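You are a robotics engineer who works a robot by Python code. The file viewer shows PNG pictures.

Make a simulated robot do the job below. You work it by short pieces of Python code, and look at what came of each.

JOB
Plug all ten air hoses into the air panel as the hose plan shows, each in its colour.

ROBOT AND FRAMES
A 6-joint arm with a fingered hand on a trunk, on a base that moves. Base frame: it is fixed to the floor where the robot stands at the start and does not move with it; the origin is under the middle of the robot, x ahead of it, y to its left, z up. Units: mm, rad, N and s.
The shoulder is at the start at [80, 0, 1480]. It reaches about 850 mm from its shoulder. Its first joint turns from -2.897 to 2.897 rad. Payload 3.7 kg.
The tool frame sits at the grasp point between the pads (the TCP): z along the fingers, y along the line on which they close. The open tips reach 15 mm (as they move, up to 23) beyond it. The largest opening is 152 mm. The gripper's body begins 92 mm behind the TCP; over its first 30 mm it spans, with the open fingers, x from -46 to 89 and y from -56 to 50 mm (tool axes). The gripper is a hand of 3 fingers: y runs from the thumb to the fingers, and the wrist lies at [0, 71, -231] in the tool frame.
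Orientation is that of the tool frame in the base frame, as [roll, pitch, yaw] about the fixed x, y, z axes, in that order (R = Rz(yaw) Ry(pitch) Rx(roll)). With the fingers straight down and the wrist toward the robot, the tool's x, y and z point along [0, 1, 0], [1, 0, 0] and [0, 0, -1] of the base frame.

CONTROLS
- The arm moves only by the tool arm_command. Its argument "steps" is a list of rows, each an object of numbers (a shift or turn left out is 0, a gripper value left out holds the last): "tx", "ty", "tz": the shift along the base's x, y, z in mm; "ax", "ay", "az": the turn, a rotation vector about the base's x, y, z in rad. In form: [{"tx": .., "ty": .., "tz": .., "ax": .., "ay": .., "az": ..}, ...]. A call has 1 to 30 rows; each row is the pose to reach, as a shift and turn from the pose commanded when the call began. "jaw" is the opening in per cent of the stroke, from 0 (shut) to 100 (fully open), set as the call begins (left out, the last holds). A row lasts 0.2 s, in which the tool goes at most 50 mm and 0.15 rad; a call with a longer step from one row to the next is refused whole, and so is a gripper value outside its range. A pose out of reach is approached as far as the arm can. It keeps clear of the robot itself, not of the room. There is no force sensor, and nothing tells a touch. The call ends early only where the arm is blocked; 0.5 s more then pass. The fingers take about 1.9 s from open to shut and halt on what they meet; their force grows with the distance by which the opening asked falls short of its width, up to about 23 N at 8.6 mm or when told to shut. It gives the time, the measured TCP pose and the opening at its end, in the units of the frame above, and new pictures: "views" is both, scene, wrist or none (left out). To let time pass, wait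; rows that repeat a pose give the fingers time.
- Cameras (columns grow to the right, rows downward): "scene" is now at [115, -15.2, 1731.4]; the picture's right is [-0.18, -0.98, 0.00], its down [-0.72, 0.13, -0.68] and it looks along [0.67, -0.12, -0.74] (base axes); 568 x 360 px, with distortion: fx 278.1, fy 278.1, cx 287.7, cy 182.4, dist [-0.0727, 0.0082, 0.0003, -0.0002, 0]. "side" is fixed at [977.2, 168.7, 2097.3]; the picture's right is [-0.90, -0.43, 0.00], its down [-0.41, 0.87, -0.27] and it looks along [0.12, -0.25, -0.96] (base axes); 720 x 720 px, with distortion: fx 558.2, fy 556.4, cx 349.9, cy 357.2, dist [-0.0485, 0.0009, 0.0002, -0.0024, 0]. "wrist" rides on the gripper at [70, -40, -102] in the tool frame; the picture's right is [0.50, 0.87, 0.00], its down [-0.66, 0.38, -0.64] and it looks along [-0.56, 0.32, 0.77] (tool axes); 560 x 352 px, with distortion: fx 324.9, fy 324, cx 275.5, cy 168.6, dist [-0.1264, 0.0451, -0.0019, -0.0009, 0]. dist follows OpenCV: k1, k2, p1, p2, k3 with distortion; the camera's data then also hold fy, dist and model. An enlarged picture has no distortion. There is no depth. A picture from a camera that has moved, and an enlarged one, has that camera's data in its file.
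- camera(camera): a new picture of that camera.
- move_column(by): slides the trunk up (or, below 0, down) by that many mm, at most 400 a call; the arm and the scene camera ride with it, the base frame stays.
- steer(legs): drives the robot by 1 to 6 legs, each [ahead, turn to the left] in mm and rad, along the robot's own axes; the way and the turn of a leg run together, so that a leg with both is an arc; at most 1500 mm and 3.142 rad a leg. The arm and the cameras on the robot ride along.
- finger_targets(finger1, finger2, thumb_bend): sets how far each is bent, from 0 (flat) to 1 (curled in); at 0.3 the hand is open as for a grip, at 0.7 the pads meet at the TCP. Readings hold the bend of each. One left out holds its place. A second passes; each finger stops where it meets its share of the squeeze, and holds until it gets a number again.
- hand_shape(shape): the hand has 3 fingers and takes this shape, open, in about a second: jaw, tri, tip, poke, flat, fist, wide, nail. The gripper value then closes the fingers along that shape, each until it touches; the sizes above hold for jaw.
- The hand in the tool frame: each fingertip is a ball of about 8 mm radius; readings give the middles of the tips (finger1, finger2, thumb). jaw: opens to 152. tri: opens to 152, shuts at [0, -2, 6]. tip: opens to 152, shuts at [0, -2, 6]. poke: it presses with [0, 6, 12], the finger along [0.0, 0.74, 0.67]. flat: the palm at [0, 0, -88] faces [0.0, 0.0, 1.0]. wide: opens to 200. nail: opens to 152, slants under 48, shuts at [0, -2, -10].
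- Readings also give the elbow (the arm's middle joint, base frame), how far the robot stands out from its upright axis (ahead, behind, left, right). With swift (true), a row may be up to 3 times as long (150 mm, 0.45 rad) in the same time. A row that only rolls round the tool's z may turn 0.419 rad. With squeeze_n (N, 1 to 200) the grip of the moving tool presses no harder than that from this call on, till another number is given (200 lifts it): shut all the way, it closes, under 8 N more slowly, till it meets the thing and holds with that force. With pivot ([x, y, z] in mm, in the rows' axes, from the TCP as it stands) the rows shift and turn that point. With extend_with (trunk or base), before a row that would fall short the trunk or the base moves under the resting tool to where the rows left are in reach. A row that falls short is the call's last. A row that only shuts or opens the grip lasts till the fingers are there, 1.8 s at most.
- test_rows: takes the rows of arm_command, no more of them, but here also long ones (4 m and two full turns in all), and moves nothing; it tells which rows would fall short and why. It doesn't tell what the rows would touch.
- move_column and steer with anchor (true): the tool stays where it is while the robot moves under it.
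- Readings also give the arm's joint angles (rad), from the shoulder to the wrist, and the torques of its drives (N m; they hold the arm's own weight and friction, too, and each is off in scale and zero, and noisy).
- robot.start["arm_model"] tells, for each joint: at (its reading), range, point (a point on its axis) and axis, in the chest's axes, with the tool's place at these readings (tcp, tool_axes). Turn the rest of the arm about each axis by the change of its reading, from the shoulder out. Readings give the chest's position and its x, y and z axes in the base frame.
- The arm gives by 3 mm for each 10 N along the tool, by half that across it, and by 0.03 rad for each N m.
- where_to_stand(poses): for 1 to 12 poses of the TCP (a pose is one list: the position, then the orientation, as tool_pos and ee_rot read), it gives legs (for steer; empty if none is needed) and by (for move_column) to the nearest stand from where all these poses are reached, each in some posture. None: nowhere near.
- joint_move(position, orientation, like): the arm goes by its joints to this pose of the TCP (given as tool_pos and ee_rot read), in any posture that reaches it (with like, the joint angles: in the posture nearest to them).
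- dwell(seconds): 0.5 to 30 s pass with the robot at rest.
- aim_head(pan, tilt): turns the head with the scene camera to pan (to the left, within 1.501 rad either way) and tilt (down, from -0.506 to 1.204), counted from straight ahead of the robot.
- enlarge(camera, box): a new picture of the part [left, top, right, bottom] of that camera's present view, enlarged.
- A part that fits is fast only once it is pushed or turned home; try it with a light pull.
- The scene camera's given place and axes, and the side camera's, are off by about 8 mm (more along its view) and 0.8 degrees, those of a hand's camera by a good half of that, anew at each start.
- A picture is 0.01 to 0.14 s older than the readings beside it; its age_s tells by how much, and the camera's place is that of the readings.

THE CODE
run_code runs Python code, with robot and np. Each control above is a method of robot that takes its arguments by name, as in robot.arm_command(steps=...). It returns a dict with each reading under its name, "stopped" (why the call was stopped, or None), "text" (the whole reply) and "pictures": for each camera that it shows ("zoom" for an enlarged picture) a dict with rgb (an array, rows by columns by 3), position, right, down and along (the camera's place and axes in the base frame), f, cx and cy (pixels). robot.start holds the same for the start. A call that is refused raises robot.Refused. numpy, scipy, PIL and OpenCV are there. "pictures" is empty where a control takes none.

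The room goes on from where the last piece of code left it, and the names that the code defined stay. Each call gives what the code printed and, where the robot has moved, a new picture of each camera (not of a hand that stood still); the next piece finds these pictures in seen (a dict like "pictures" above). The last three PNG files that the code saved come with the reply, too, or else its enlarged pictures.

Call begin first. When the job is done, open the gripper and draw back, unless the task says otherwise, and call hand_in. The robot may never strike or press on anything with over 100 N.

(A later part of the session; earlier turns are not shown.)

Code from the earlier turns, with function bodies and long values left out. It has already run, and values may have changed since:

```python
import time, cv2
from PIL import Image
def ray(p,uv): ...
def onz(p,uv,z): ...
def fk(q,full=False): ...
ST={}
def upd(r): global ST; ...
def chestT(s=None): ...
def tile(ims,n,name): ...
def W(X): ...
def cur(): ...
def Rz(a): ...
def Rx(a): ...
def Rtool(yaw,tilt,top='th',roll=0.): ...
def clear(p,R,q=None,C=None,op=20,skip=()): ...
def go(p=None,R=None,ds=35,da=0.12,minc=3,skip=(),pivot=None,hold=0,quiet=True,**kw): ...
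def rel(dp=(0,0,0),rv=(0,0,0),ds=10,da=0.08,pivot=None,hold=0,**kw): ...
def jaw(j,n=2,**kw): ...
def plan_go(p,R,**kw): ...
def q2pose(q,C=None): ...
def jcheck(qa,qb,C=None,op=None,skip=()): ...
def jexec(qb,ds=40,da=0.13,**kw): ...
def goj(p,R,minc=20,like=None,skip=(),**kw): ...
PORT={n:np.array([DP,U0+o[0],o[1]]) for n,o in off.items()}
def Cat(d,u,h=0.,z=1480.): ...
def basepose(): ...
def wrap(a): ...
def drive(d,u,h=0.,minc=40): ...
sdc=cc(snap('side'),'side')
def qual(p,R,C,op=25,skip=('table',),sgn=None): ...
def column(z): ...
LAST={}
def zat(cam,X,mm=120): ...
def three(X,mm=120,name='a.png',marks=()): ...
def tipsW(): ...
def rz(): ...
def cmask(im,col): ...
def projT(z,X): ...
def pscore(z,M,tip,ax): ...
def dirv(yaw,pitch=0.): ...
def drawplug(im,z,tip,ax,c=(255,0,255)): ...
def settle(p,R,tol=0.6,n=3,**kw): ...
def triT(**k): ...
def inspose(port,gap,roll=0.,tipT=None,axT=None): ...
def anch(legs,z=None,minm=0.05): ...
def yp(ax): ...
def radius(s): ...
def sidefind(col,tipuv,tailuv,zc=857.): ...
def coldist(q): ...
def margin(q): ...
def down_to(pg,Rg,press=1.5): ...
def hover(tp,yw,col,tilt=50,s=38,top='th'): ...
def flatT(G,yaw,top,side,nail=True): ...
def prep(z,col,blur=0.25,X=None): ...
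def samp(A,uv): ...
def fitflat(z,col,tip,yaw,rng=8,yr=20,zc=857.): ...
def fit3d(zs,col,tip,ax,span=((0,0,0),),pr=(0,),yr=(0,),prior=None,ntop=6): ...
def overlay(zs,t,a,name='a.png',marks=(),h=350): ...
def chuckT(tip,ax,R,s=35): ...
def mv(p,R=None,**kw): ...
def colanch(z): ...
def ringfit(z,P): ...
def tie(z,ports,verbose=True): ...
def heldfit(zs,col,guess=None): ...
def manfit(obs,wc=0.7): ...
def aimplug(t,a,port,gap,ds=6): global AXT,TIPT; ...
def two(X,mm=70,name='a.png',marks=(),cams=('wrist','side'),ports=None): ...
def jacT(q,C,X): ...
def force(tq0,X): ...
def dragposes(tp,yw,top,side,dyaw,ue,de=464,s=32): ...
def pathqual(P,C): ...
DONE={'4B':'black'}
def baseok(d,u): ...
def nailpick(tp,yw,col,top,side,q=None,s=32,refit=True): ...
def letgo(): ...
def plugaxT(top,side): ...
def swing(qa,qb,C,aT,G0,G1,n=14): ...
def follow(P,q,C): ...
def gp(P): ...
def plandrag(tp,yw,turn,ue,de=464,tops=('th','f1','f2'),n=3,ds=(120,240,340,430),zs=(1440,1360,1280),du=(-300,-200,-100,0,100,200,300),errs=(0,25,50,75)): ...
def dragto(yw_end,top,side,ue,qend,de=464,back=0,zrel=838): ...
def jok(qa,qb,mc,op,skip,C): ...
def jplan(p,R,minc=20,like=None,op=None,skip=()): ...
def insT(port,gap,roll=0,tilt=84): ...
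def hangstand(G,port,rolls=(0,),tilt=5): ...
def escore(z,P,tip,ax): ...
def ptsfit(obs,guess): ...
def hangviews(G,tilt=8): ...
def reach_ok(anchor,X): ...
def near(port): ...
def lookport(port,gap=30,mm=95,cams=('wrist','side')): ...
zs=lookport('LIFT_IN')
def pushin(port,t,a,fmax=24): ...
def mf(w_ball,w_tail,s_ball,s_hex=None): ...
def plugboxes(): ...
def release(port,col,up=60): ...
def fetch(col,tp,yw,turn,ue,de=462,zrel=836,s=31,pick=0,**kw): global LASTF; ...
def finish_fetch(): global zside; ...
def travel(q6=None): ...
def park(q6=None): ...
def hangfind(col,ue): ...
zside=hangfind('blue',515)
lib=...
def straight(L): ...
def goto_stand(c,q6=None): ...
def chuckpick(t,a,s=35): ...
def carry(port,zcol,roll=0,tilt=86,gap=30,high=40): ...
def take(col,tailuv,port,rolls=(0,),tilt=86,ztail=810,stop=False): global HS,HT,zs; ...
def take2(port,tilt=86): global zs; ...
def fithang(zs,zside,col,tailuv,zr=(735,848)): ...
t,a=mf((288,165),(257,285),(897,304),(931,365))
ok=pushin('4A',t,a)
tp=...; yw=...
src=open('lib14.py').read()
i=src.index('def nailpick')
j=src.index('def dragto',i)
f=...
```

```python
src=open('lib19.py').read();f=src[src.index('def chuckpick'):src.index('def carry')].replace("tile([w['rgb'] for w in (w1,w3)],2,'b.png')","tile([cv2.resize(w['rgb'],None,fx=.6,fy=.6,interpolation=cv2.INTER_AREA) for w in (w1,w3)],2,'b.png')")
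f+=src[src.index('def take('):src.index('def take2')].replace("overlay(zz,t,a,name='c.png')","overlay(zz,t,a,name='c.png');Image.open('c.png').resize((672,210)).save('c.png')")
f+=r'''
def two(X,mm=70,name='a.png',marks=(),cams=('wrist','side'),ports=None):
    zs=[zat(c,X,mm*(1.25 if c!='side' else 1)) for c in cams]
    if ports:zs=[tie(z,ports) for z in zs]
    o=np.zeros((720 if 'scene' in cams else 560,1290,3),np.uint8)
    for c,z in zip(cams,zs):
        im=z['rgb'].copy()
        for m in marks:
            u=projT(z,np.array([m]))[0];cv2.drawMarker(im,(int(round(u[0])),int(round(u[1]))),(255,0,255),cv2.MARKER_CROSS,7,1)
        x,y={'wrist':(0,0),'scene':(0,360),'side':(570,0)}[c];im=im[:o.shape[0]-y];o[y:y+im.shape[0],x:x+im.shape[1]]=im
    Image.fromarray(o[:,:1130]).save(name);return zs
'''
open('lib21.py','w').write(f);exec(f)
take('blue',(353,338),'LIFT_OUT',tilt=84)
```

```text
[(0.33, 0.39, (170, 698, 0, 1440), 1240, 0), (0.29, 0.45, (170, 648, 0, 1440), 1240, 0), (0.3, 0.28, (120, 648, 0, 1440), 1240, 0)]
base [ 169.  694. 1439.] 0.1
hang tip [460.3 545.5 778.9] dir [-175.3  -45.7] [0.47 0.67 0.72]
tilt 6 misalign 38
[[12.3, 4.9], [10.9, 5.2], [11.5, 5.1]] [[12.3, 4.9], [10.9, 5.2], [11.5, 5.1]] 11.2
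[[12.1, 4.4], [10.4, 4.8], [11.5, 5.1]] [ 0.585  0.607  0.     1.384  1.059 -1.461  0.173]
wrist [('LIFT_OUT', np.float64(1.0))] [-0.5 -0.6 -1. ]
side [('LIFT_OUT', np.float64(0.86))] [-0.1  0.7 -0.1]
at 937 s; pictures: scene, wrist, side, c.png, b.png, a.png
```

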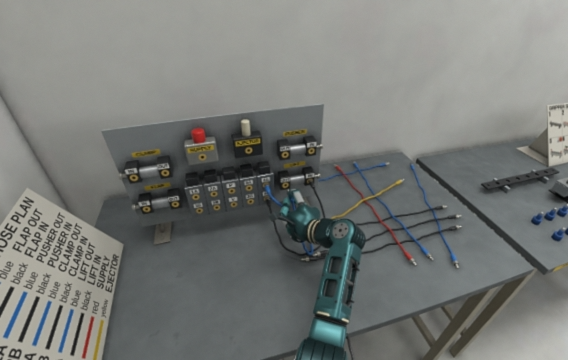

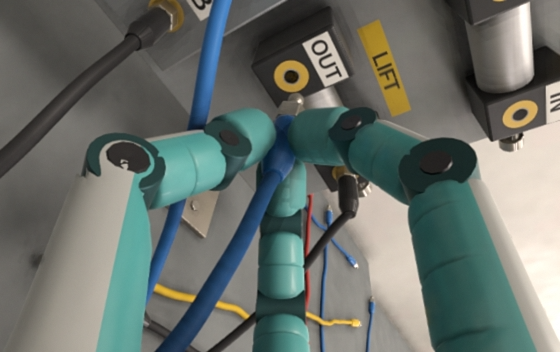

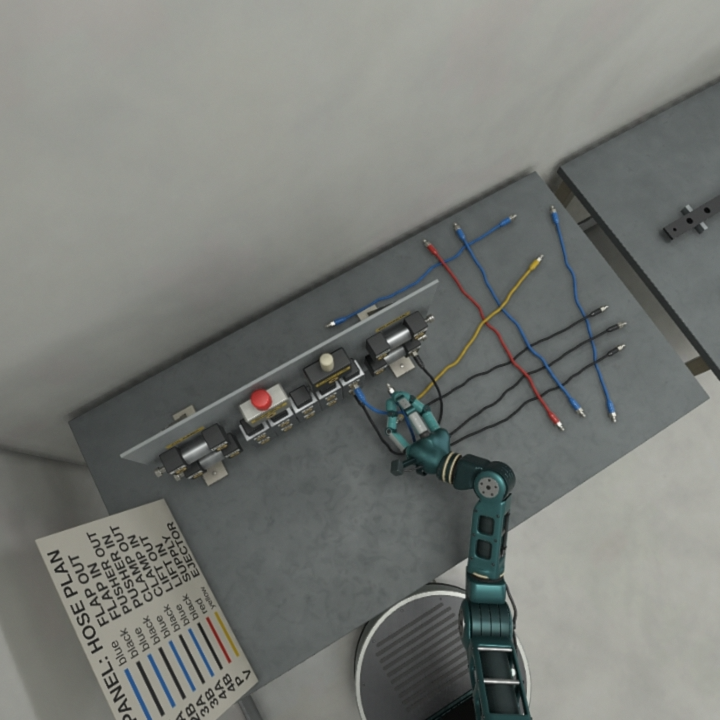

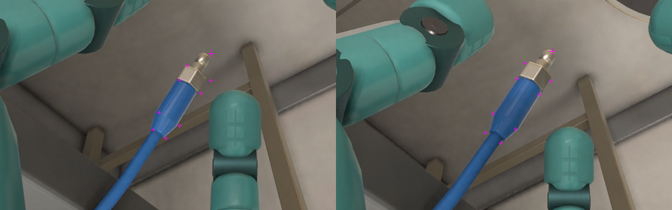

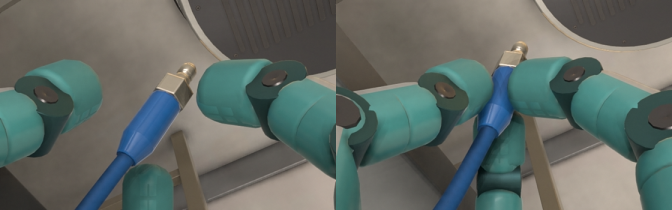

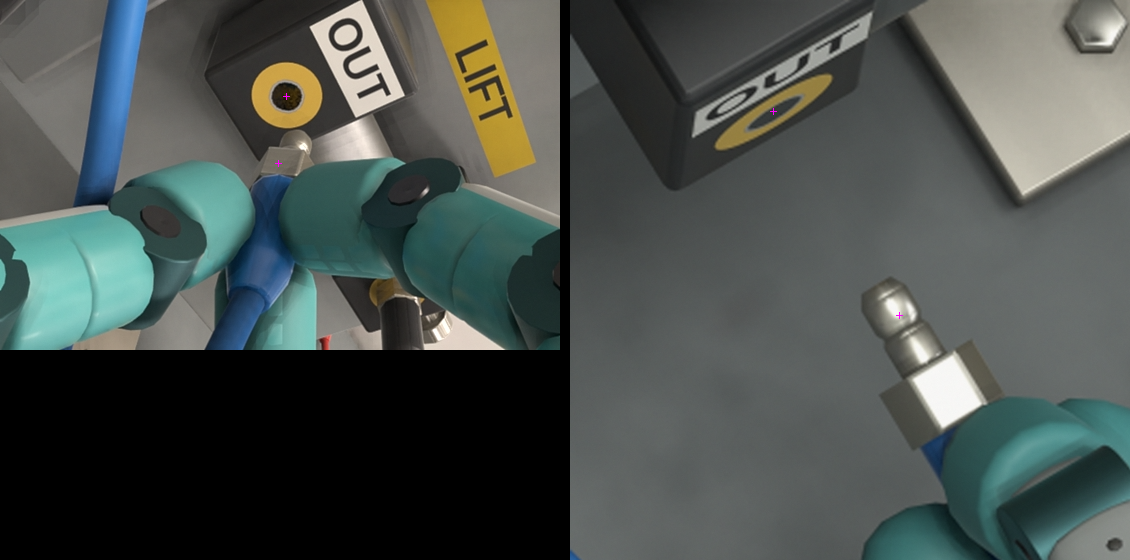

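```python
t,a=mf((295,145),(248,297),(889,304),(926,368))
ok=pushin('LIFT_OUT',t,a);print(ok)
if ok:release('LIFT_OUT','blue');park(0)
```

```text
tip [ 914.3  495.4 1001. ] dir [1.  9.2] s 39.5 off [-0.2 -1.3  1.6] rel tool 15.3 res [ 0.1  0.2 -0.2  0.   0.1  0.   0.   0. ]
push [(-1.3, 1), (3.1, 0), (4.1, 3), (4.7, 5), (8.7, 5), (9.0, 11), (9.7, 13), (10.6, 16), (15.0, 15), (15.3, 16), (15.5, 21), (16.5, 23), (17.1, 26)] lat [0.1 0.2] [-1. -0.]
pull [(16.5, 7), (17.2, 2), (16.9, -3), (16.6, -5), (14.8, -13)]
True
at 963 s; pictures: scene, wrist, side, c.png
```

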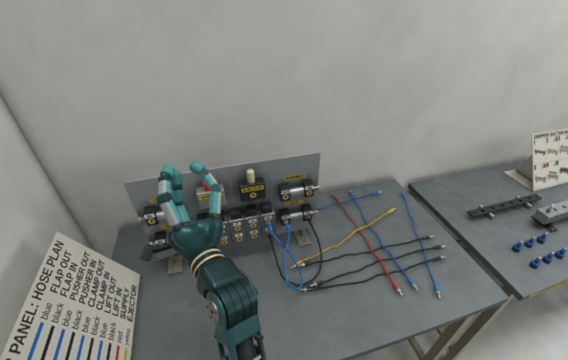

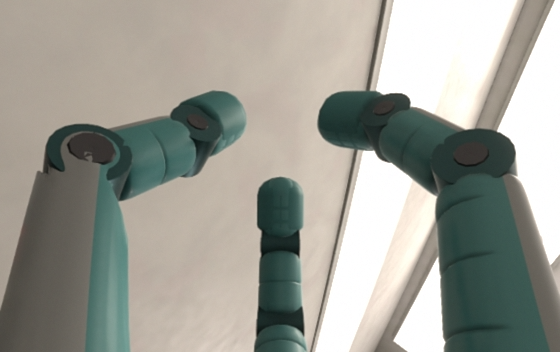

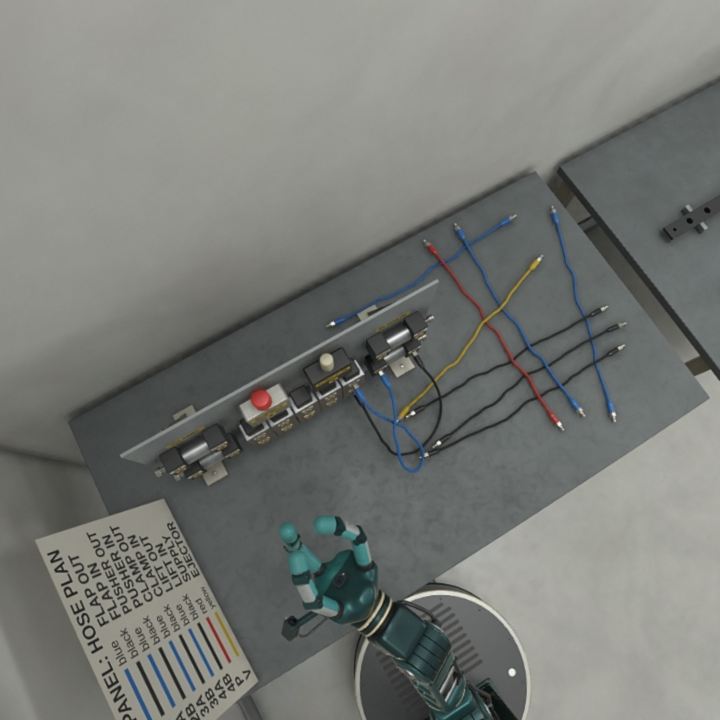

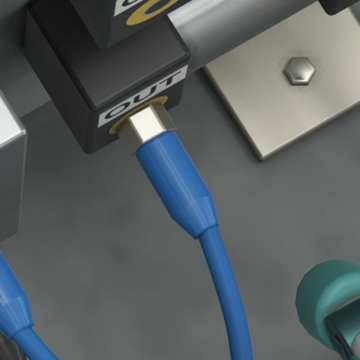

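```python
tp,yw,sc=sidefind('black',(626,346),(606,354));print(tp,yw,sc)
fetch('black',tp,yw,-140-yw,105,de=466)
```

```text
[734.975 -58.958 857.   ] -91.31562052545826 0.79
(0.3, 'f1', -1, -49, (240, 323, 0, 1360), 0)
(0.29, 'th', 1, -24, (240, 323, 0, 1360), 0)
(0.18, 'th', 1, -49, (240, -177, 0, 1440), 110)
base [ 197.  313. 1439.] 0.2
wrist fit [1.7 0.4 0. ] 0.4 0.76
tips [858.9 858.3 858.6] [[18.6, -10.0], [11.2, -11.0], [15.0, -12.3]]
at edge [[18.6, -10.0], [10.8, -12.6], [15.2, -12.5]]
at 1022 s; pictures: scene, wrist, side, a.png, c.png
```

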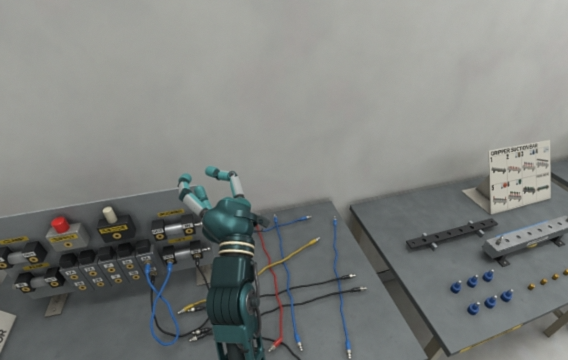

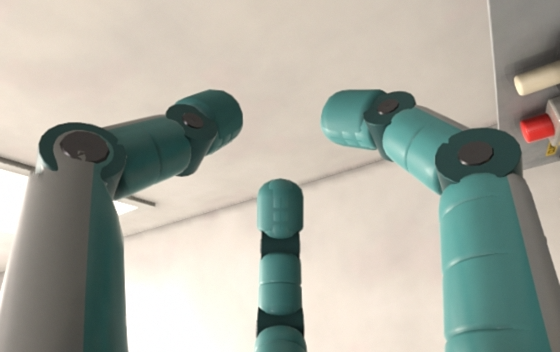

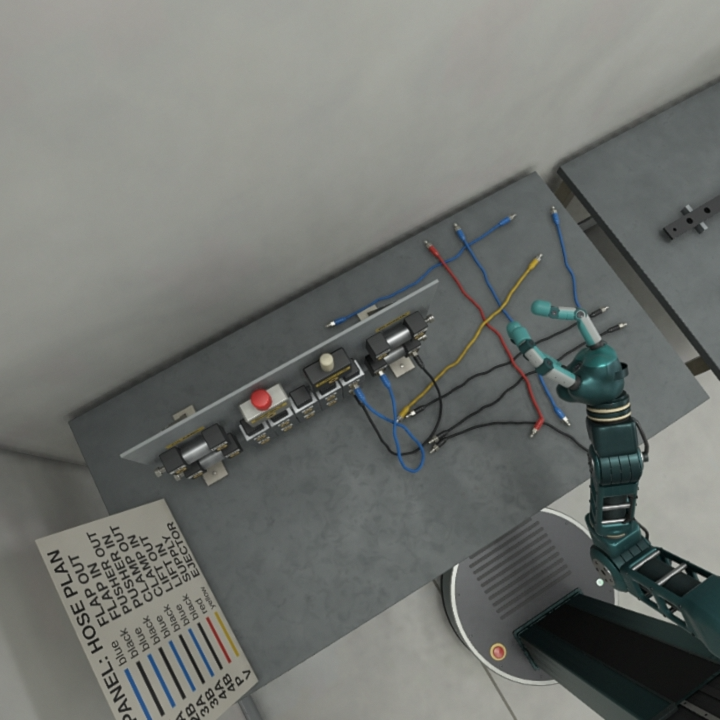

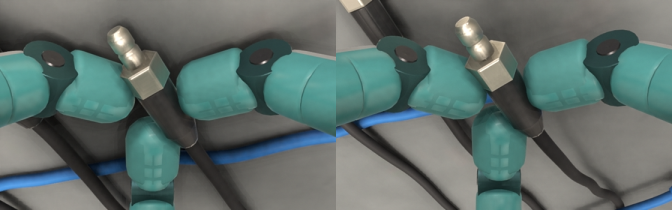

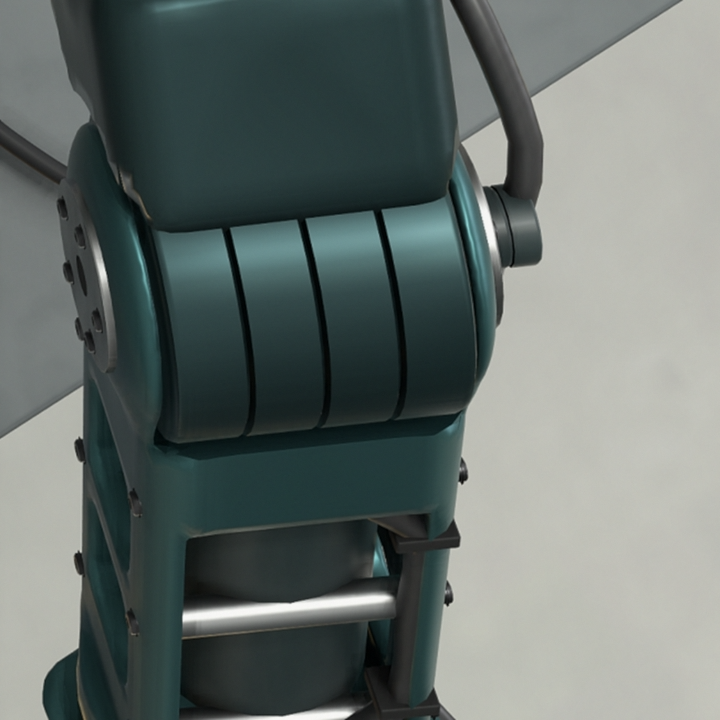

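```python
lib=r'''
def unblock(X):
    """turn the first joint till the arm is out of the side camera's line to X"""
    o=W(sdc['position']);C=chestT();qc=np.array(ST['joint angles']);v=np.array(X,float)-o;v/=np.linalg.norm(v)
    def free(q):
        _,P,_=fk(q,True);P=W(P@C[:3,:3].T+C[:3,3]);p,R=q2pose(q,C)
        Y=np.array([a*(1-t)+b*t for a,b in [(P[1],P[2]),(P[2],P[4]),(P[4],p)] for t in np.linspace(0,1,5)])-o
        return np.linalg.norm(Y-np.outer(Y@v,v),axis=1).min()
    for d in (0,-.3,.3,-.6,.6,-.9,.9,1.2,-1.2):
        q=qc.copy();q[0]+=d
        if free(q)>115 and jcheck(qc,q)[0]>30:
            if d:jexec(q)
            return
    print('side view stays blocked')
def hangfind(ue):
    X=np.array([490,ue,815.]);unblock(X);z=zat('side',X,200);Image.fromarray(z['rgb'][:600]).save('c.png');return z
def finish_fetch():
    global zside
    ye,top,side,ue,qe,de,back,zrel=LASTF
    dragto(ye,top,side,ue,qe,de=de,back=back,zrel=zrel)
    if np.mean([x[0] for x in rz()])<11.5:print('LOST on the way')
    letgo();upd(robot.hand_shape(shape='jaw'));jaw(24,n=2);park(-1.5)
    if de<520:zside=hangfind(ue)
    return True
'''
open('lib22.py','w').write(lib);exec(lib)
zside=hangfind(105)
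```

```text
at 1024 s; pictures: scene, wrist, side, c.png
```

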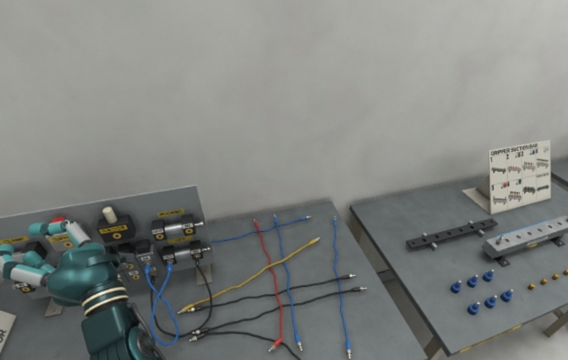

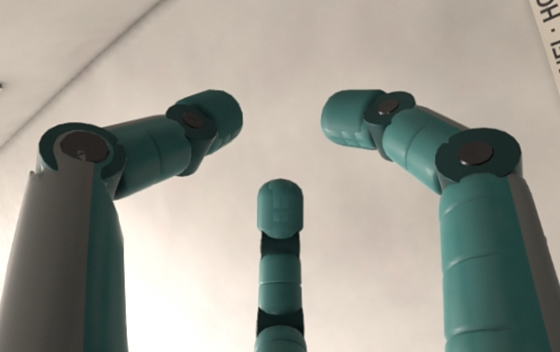

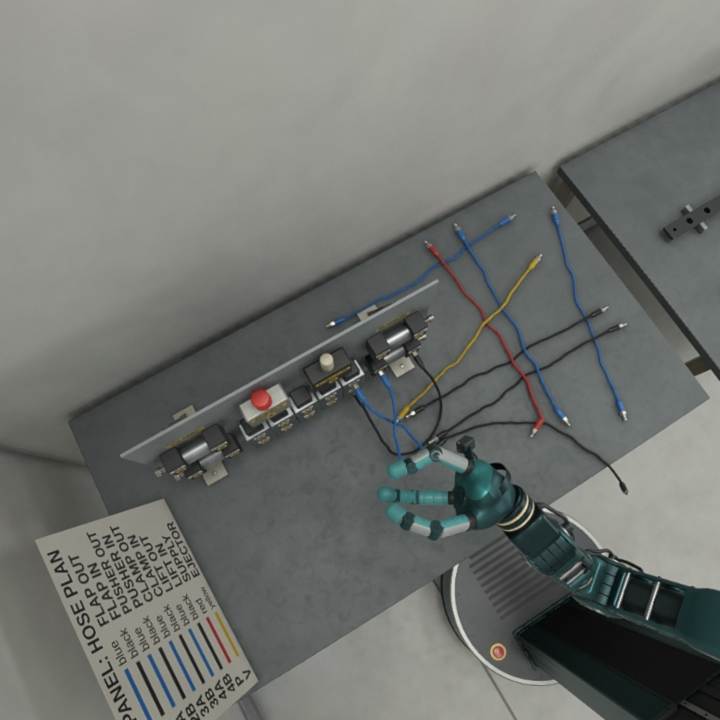

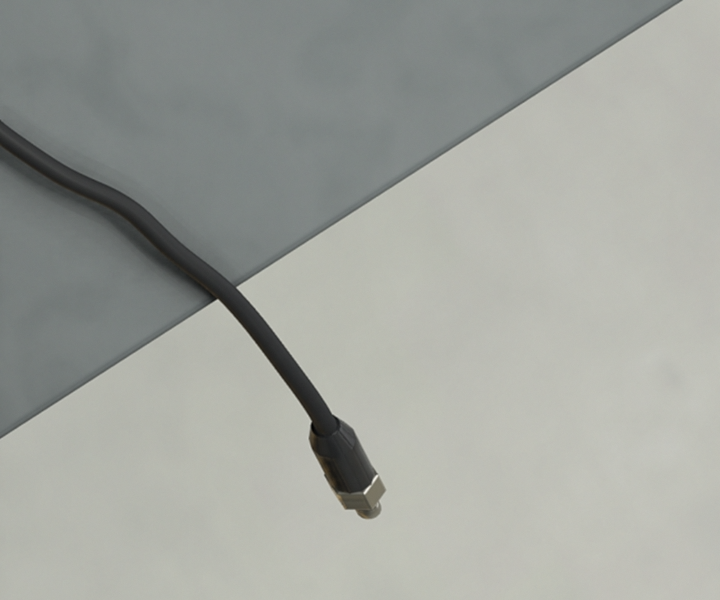

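```python
lib=r'''
def hangstand(G,port,rolls=(0,),tilt=5):
    R=Rtool(180,tilt,'f1');p=G-R[:,2]*6;b,h0=basepose();out=[];cache={}
    def ins(d,u,h,ro):
        k=(round(d),round(u),round(h),ro)
        if k not in cache:cache[k]=max((min(qual(*insT(port,g,ro,80),Cat(d,u,h,z))[0] for g in (90,-20)),z) for z in (1480,1420,1360,1300,1240))
        return cache[k]
    for d,u,h in [(b[0],b[1],np.degrees(h0))]+[(d,G[1]+x,0) for d in (130,170,205) for x in range(-100,351,50)]:
        if not baseok(d,u) or u>860:continue
        m1,z1_=max((min(qual(p+dp,R,Cat(d,u,h,z))[0] for dp in ([0,0,0],[-62,-45,45],[0,0,70],[20,0,130])),z) for z in (1440,1380,1320))
        if m1<0.05:continue
        for ro in rolls:
            for u2 in [u]+[min(PORT[port][1]+x,840) for x in (0,70,140)]:
                if u2!=u and abs(u2-u)<60:continue
                m2,z2=ins(d,u2,h if u2==u else 0,ro)
                out.append((min(m1,m2,0.3)+0.1*(m1+m2)-abs(ro)/300+(0.08 if d==b[0] else 0)-(0.12 if u2!=u else 0),round(float(m1),2),round(float(m2),2),(round(d),round(u),round(h),z1_),z2,ro,round(u2-u)))
    out.sort(key=lambda x:-x[0]);print(out[0][1:]);return out[0]
def rail(du,ride):
    b,h=basepose();anch([[0,np.pi/2-h]])
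    a=du-ride
    if abs(a)>5:anch([[a,0]])
    if abs(ride)>5:
        b,h=basepose();q=np.array(ST['joint angles'])
        for k in np.linspace(0,1,10):
            C=Cat(b[0]+ride*k*np.cos(h),b[1]+ride*k*np.sin(h),np.degrees(h),b[2])
            if clear(*q2pose(q,C),q,C,15)[0]<30:raise RuntimeError('rail not clear')
        straight(ride)
    anch([[0,-basepose()[1]]])
def carry(port,zcol,roll=0,tilt=86,gap=30,high=40,du=0):
    p0,R0=cur();Rv=Rtool(180,3,'f1')
    go([500,p0[1],905],Rv,ds=14,da=0.06,minc=0)
    c=plan_go([540,p0[1],965],Rv)
    if c['ok'] and c['margin']>0.03:go([540,p0[1],965],Rv,ds=16)
    P=PORT[port];R=Rx(np.radians(roll))@Rtool(0,tilt-8,'f1');b=basepose()[0]
    if du:
        um=b[1]+(130 if du>0 else 40)
        goj(np.array([745,um,max(P[2]+high,1130 if high else 1050)]),R,ds=22,da=0.1)
        ride=float(np.clip(P[1]-um,min(du,0),max(du,0)));ride=max(ride,du-170) if du>0 else ride
        rail(du,ride);pm=np.array([745,P[1],max(P[2],1000)+high]);go(pm,R,ds=20)
    else:
        pm=np.array([745,(P[1]*2+p0[1])/3,max(P[2],1000)+high]);goj(pm,R,ds=22,da=0.1)
    approach(port,zcol,roll,tilt,gap)
def approach(port,zcol,roll=0,tilt=86,gap=30):
    if abs(zcol-basepose()[0][2])>15:colanch(zcol)
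    p,R=insT(port,gap,roll,tilt);go(p-[40,0,0],R,ds=15,da=0.08);go(p,R,ds=12);print(rz(),np.array(ST['joint angles']))
def take2(port,tilt=86):
    global zs
    if not chuckpick(*HT[:2]):print('MISSED');return
    carry(port,HS[4],roll=HS[5],tilt=tilt,du=HS[6]);zs=lookport(port)
'''
open('lib23.py','w').write(lib);exec(lib)
take('black',(326,427),'1B',tilt=80)
```

```text
(0.39, 0.45, (130, 223, 0, 1440), 1240, 0, 540)
base [ 131.  223. 1439.] -0.5
hang tip [445.6 115.6 784.5] dir [-161.3  -43.9] [0.68 0.88 0.81]
tilt 24 misalign 21
[[12.6, 4.4], [9.8, 5.2], [11.4, 4.7]] [[12.6, 4.4], [9.8, 5.2], [11.4, 4.7]] 11.5
base [ 131.  223. 1441.] 90.5 moved [-1.9  4.5 -0.5]
base [ 129.  352. 1441.] 90.5 moved [-0.7 -0.9 -0.6]
base [ 126.  762. 1441.] -0.3 moved [-1.2 -4.9 -1.1]
[[14.2, 5.2], [9.4, 5.2], [12.3, 5.0]] [ 0.124  0.499  0.     1.492  0.766 -1.175  0.475]
wrist [('1B', np.float64(1.0))] [-1.1 -1.2 -1.7]
side [('1B', np.float64(0.88))] [-0.6  0.4 -0.1]
at 1114 s; pictures: scene, wrist, side, c.png, b.png, a.png
```

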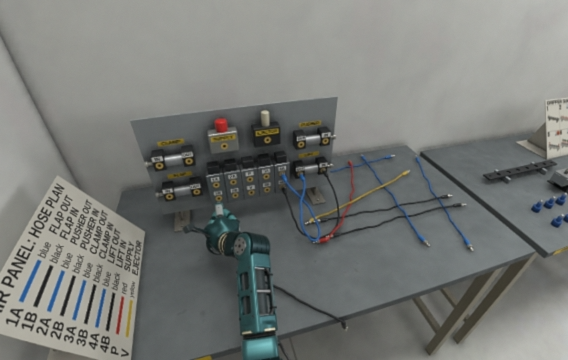

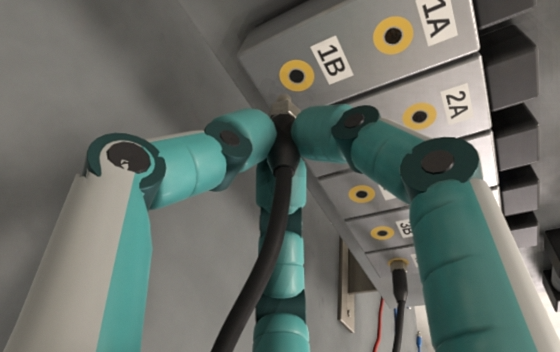

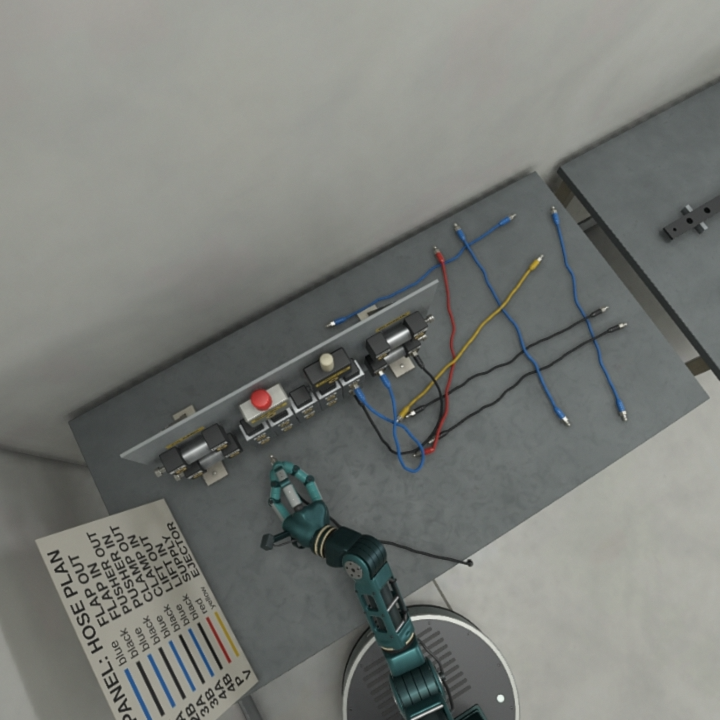

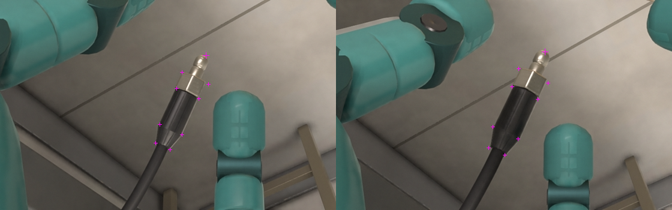

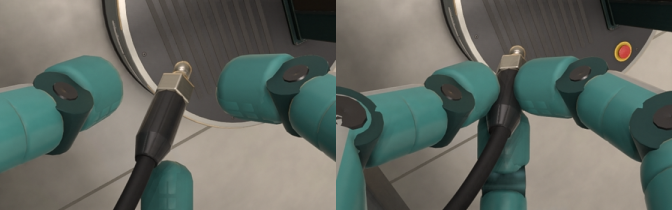

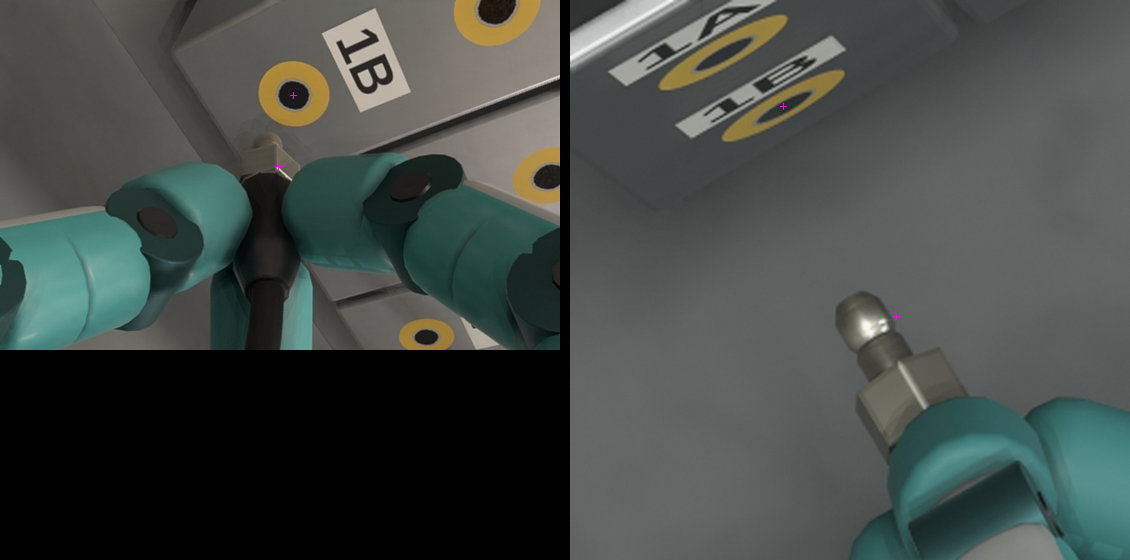

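```python
t,a=mf((266,147),(267,291),(863,318),(900,373)); ok=pushin('1B',t,a)
print(ok)
if ok:
    release('1B','black'); park(0)
print(DONE)
```

```text
tip [915.9 767.2 953.1] dir [ 4.1 -6.8] s 38.3 off [-0.1 -1.  -1.3] rel tool 5.2 res [-0.   0.2 -0.2 -0.4  0.   0.2 -0.1  0.3]
push [(-2.8, -1), (1.0, 3), (2.2, 6), (4.2, 7), (6.0, 6), (7.3, 12), (8.5, 16), (10.4, 19), (11.5, 19), (14.7, 22), (15.1, 22), (15.9, 29)] lat [-0.1  0.4] [ 1.5 -1.1]
pull [(13.3, 9), (12.9, -3), (11.7, -4), (11.3, -11)]
True
{'4B': 'black', 'LIFT_IN': 'black', '4A': 'blue', 'LIFT_OUT': 'blue', '1B': 'black'}
at 1144 s; pictures: scene, wrist, side, c.png
```

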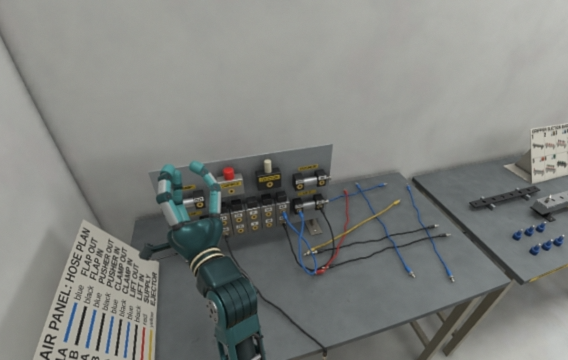

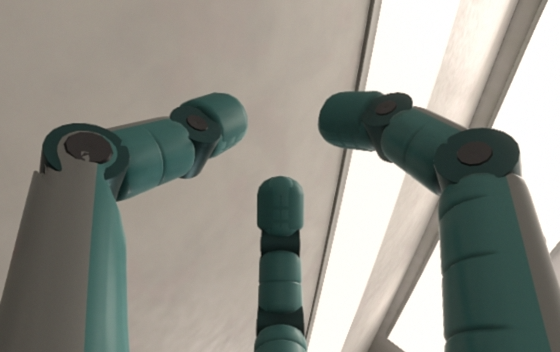

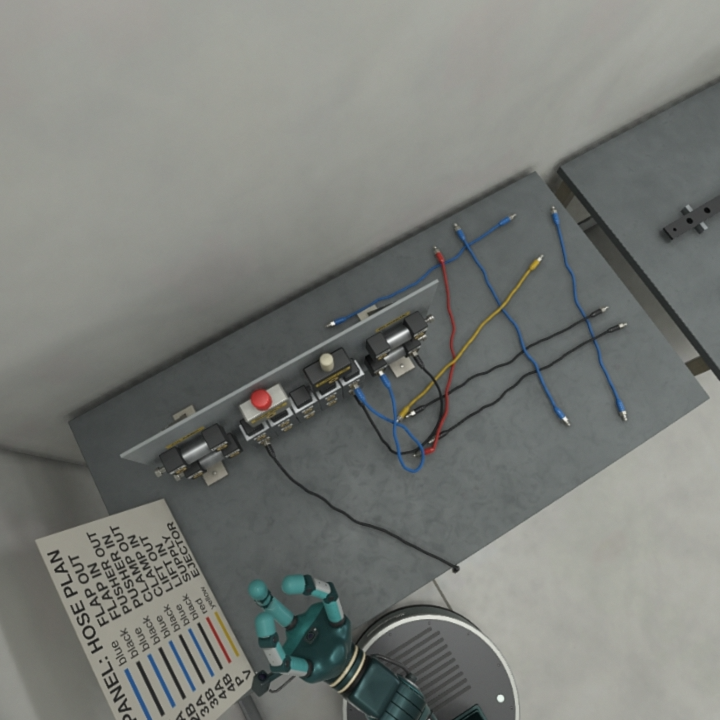

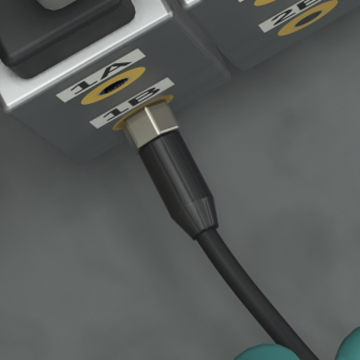

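```python
import inspect,glob,re,os
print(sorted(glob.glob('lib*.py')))
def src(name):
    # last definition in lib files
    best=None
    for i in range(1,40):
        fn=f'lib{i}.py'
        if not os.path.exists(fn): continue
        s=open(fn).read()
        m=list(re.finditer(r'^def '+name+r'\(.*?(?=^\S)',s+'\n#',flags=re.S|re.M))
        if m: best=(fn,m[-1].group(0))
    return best
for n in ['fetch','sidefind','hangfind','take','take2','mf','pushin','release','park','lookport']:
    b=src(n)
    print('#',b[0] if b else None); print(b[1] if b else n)
```

```text
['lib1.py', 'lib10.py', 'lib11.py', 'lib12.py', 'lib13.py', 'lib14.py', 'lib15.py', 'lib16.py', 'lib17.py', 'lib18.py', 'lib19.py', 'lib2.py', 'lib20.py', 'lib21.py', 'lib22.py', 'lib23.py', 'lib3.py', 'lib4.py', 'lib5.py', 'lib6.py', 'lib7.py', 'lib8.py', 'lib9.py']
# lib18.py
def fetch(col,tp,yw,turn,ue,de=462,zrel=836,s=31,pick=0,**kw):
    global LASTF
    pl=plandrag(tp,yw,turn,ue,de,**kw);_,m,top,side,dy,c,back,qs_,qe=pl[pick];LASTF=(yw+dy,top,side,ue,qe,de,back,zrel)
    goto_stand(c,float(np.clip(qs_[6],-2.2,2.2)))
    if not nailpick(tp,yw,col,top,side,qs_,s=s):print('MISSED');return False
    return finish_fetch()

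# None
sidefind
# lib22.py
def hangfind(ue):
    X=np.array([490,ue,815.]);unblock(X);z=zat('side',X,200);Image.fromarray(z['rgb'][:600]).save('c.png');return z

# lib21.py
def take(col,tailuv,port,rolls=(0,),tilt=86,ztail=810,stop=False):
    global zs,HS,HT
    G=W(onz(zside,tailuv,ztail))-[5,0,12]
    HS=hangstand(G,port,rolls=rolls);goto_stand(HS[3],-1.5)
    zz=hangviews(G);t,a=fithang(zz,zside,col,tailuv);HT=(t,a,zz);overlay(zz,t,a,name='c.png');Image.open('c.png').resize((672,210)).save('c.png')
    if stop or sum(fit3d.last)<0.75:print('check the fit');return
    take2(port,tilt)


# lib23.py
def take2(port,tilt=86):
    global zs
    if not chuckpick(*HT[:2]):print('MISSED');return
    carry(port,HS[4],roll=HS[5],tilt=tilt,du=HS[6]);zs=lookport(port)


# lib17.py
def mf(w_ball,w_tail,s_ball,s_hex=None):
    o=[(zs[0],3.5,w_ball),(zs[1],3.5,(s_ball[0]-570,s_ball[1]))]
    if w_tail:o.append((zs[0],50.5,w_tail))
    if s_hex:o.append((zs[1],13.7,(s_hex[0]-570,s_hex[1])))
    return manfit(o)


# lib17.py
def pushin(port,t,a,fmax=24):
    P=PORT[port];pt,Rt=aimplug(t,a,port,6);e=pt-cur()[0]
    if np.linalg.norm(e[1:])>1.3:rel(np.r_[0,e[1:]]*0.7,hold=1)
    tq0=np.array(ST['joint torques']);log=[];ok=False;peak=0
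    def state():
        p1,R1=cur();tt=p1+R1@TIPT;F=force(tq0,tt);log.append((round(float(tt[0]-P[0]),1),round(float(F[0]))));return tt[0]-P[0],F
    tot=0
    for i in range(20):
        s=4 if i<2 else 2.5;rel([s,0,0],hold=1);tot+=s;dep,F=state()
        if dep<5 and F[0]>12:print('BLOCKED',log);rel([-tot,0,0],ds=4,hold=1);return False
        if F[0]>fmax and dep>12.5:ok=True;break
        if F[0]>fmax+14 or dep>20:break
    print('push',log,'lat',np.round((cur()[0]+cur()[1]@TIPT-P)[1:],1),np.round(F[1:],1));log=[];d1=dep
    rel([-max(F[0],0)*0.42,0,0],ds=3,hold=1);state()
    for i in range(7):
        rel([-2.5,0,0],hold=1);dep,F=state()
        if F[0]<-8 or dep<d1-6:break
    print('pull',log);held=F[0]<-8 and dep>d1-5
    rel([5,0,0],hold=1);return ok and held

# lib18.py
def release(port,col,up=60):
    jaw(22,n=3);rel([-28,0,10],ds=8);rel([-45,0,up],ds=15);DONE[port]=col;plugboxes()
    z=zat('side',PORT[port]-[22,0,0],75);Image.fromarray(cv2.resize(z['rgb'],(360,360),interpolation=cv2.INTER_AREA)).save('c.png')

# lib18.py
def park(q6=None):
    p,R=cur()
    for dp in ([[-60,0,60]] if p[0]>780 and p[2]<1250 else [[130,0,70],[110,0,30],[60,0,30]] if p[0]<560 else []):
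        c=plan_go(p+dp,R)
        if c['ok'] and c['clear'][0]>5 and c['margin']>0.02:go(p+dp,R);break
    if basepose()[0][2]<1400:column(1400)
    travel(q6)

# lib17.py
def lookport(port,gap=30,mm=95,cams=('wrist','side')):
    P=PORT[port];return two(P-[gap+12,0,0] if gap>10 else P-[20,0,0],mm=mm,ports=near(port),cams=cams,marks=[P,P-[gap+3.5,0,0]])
at 1144 s; pictures: none, as the robot has not moved
```

```python
zside=hangfind(510)
print(basepose())
```

```text
(array([ 127.783,  761.67 , 1401.1  ]), np.float64(-0.006018759377293971))
at 1144 s; pictures: c.png
```

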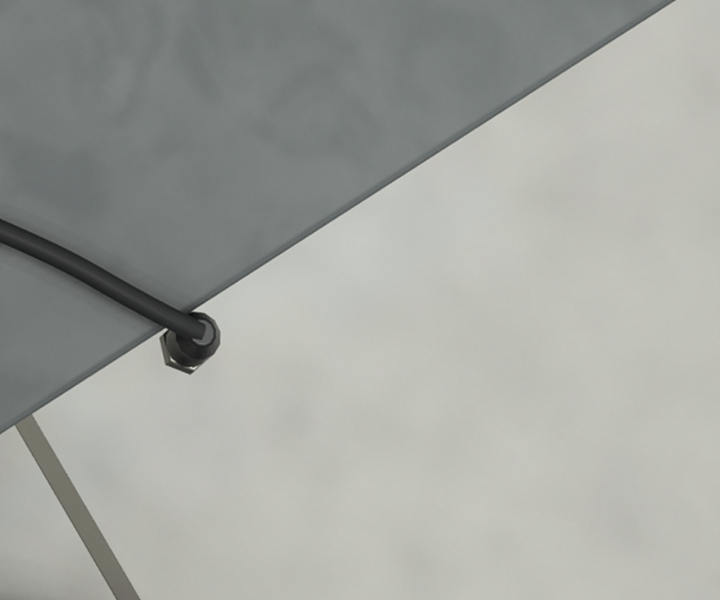

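```python
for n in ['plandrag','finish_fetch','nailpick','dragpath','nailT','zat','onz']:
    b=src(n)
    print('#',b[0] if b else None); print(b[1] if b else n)
for uv,z in [((205,330),850),((175,318),853),((100,280),853),((0,230),854)]: print(np.round(W(onz(zside,uv,z)),1))
```

```text
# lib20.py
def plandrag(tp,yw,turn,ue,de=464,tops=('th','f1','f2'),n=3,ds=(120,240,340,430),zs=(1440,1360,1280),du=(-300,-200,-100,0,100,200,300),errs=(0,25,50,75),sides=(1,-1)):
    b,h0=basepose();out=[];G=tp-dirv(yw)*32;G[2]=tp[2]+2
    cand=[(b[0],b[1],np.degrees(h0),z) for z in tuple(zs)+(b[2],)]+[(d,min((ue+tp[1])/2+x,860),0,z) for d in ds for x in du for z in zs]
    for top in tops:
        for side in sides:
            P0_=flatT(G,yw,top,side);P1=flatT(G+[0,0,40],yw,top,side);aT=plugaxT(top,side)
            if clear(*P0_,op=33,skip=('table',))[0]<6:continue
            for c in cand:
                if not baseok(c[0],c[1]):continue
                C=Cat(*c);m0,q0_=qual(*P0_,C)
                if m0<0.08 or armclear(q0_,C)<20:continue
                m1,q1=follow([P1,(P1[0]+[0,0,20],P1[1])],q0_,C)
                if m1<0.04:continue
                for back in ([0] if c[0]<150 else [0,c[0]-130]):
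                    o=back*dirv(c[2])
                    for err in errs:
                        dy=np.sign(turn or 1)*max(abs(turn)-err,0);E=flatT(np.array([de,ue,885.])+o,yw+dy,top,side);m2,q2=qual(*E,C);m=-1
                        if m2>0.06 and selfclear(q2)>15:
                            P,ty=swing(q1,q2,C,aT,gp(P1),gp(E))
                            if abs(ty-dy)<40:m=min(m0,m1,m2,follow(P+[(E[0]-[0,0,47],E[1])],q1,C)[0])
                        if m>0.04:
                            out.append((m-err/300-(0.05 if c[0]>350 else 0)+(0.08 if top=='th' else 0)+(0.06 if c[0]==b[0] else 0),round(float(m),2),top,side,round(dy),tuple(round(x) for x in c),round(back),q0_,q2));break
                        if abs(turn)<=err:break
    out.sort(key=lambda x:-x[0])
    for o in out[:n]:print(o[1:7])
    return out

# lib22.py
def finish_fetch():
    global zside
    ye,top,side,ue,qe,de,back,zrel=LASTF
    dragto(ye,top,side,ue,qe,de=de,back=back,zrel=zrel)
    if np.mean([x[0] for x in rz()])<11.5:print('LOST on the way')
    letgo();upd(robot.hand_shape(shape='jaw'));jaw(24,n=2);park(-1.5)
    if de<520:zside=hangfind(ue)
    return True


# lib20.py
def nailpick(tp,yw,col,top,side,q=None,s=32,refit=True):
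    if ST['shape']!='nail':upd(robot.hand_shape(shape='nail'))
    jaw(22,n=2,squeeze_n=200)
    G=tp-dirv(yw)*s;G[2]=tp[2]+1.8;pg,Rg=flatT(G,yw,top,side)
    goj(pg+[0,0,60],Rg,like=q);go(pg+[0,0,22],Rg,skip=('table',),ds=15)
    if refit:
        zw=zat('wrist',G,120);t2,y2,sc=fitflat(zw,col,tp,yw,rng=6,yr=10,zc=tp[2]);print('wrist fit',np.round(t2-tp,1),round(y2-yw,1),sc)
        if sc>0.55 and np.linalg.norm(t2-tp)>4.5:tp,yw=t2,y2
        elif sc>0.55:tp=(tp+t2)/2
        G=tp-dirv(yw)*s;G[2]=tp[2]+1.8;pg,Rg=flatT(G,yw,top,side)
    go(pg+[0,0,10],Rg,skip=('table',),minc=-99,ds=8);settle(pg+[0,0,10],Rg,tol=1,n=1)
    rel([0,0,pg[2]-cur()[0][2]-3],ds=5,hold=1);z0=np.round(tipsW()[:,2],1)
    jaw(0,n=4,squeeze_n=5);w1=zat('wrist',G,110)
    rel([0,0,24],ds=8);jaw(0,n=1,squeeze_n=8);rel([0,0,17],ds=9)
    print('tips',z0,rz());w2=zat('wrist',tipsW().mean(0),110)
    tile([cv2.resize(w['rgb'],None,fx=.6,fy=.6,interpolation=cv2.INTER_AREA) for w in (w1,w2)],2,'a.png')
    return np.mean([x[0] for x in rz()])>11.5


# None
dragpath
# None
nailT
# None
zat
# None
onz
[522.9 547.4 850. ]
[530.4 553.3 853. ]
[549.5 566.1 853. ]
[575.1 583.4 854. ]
at 1144 s; pictures: none, as the robot has not moved
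```

```python
X=np.array([557,571.2,857.]);yw=214.;tp=X+dirv(yw)*32
pl=plandrag(tp,yw,-34,775,de=510)
_,m,top,side,dy,c,back,qs_,qe=pl[0];LASTF=(yw+dy,top,side,775,qe,510,back,868)
goto_stand(c,float(np.clip(qs_[6],-2.2,2.2)))
print(nailpick(tp,yw,'black',top,side,qs_,s=32,refit=False))
```

```text
(0.29, 'th', 1, -9, (128, 762, 0, 1401), 0)
(0.25, 'th', -1, -34, (340, 364, 0, 1440), 210)
(0.25, 'th', 1, -34, (120, 860, 0, 1440), 0)
tips [857.6 858.9 857.4] [[10.7, -9.8], [8.0, -9.6], [12.1, -9.7]]
False
at 1163 s; pictures: scene, wrist, side, a.png
```

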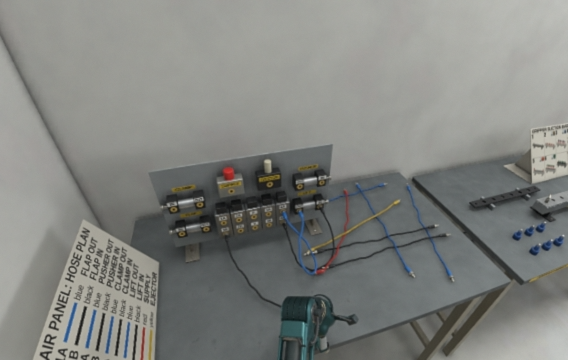

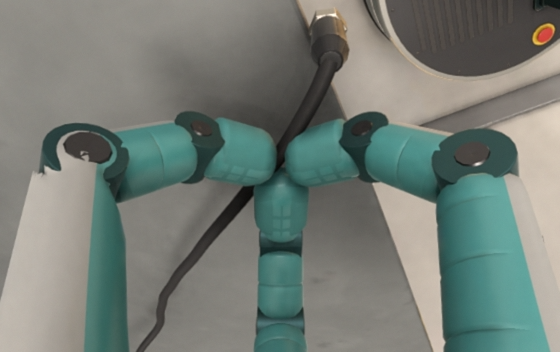

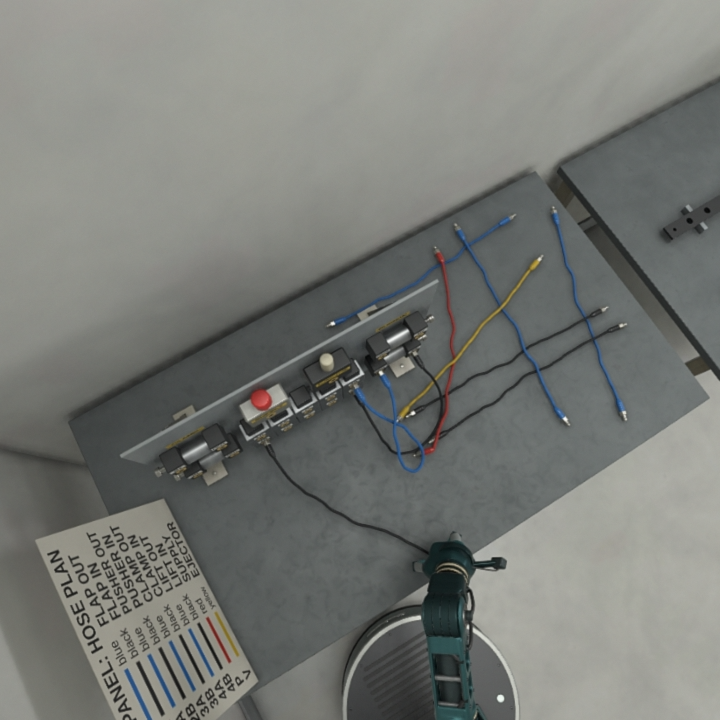

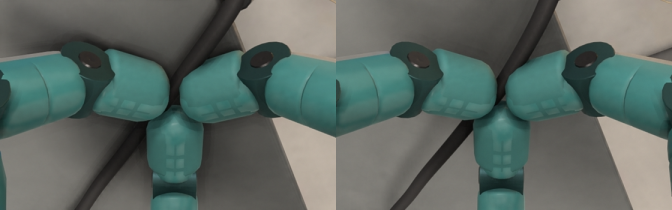

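```python
finish_fetch()
```

```text
at edge [[10.7, -9.8], [8.0, -9.6], [12.1, -9.7]]
LOST on the way
at 1182 s; pictures: scene, wrist, side, c.png
```

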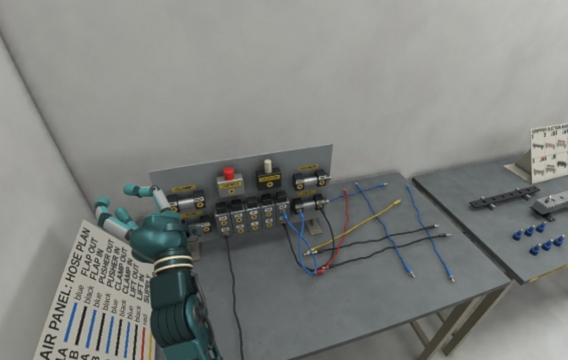

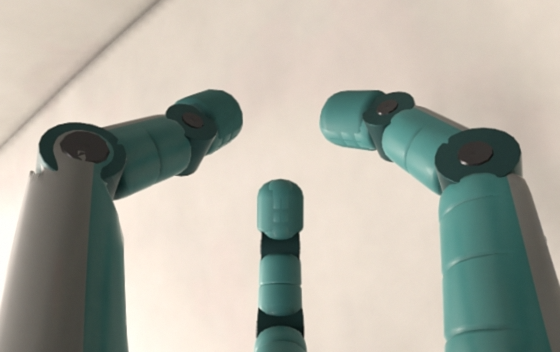

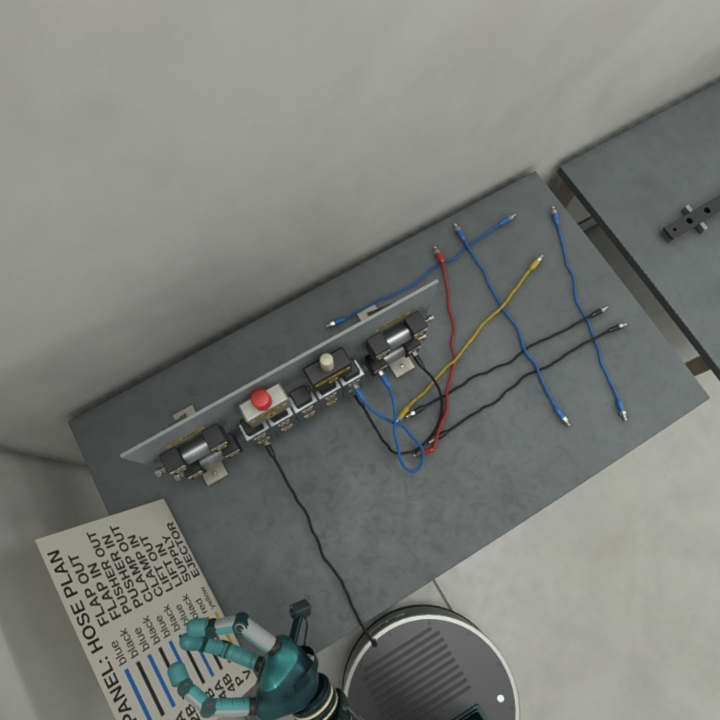

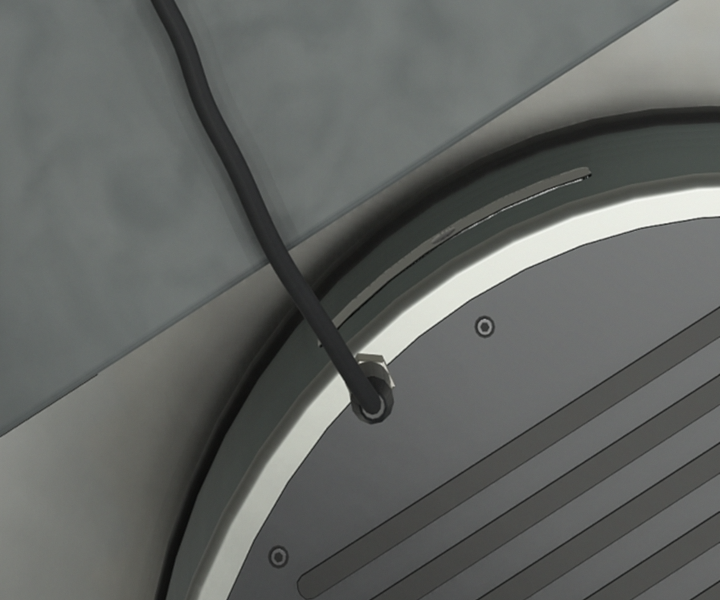

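```python
take('black',(374,405),'FLAP_IN',tilt=82,ztail=830)
```

```text
(0.15, 0.45, (129, 761, 0, 1440), 1240, 0, 0)
hang tip [475.  775.7 763.3] dir [-104.5  -87.5] [0.59 0.53 0.31]
tilt 1 misalign 0
[[12.7, 6.0], [11.5, 5.7], [10.2, 4.9]] [[12.7, 6.0], [11.5, 5.7], [10.2, 4.9]] 8.7
[[12.7, 6.0], [11.5, 5.7], [10.2, 4.9]] [-0.187  0.536  0.     1.55   0.503 -1.063  0.768]
wrist [('FLAP_IN', np.float64(0.99)), ('FLAP_OUT', np.float64(0.58))] [-1.2 -1.2 -2.1]
side [('FLAP_IN', np.float64(0.85))] [-0.6  0.1 -0.1]
at 1217 s; pictures: scene, wrist, side, c.png, b.png, a.png
```

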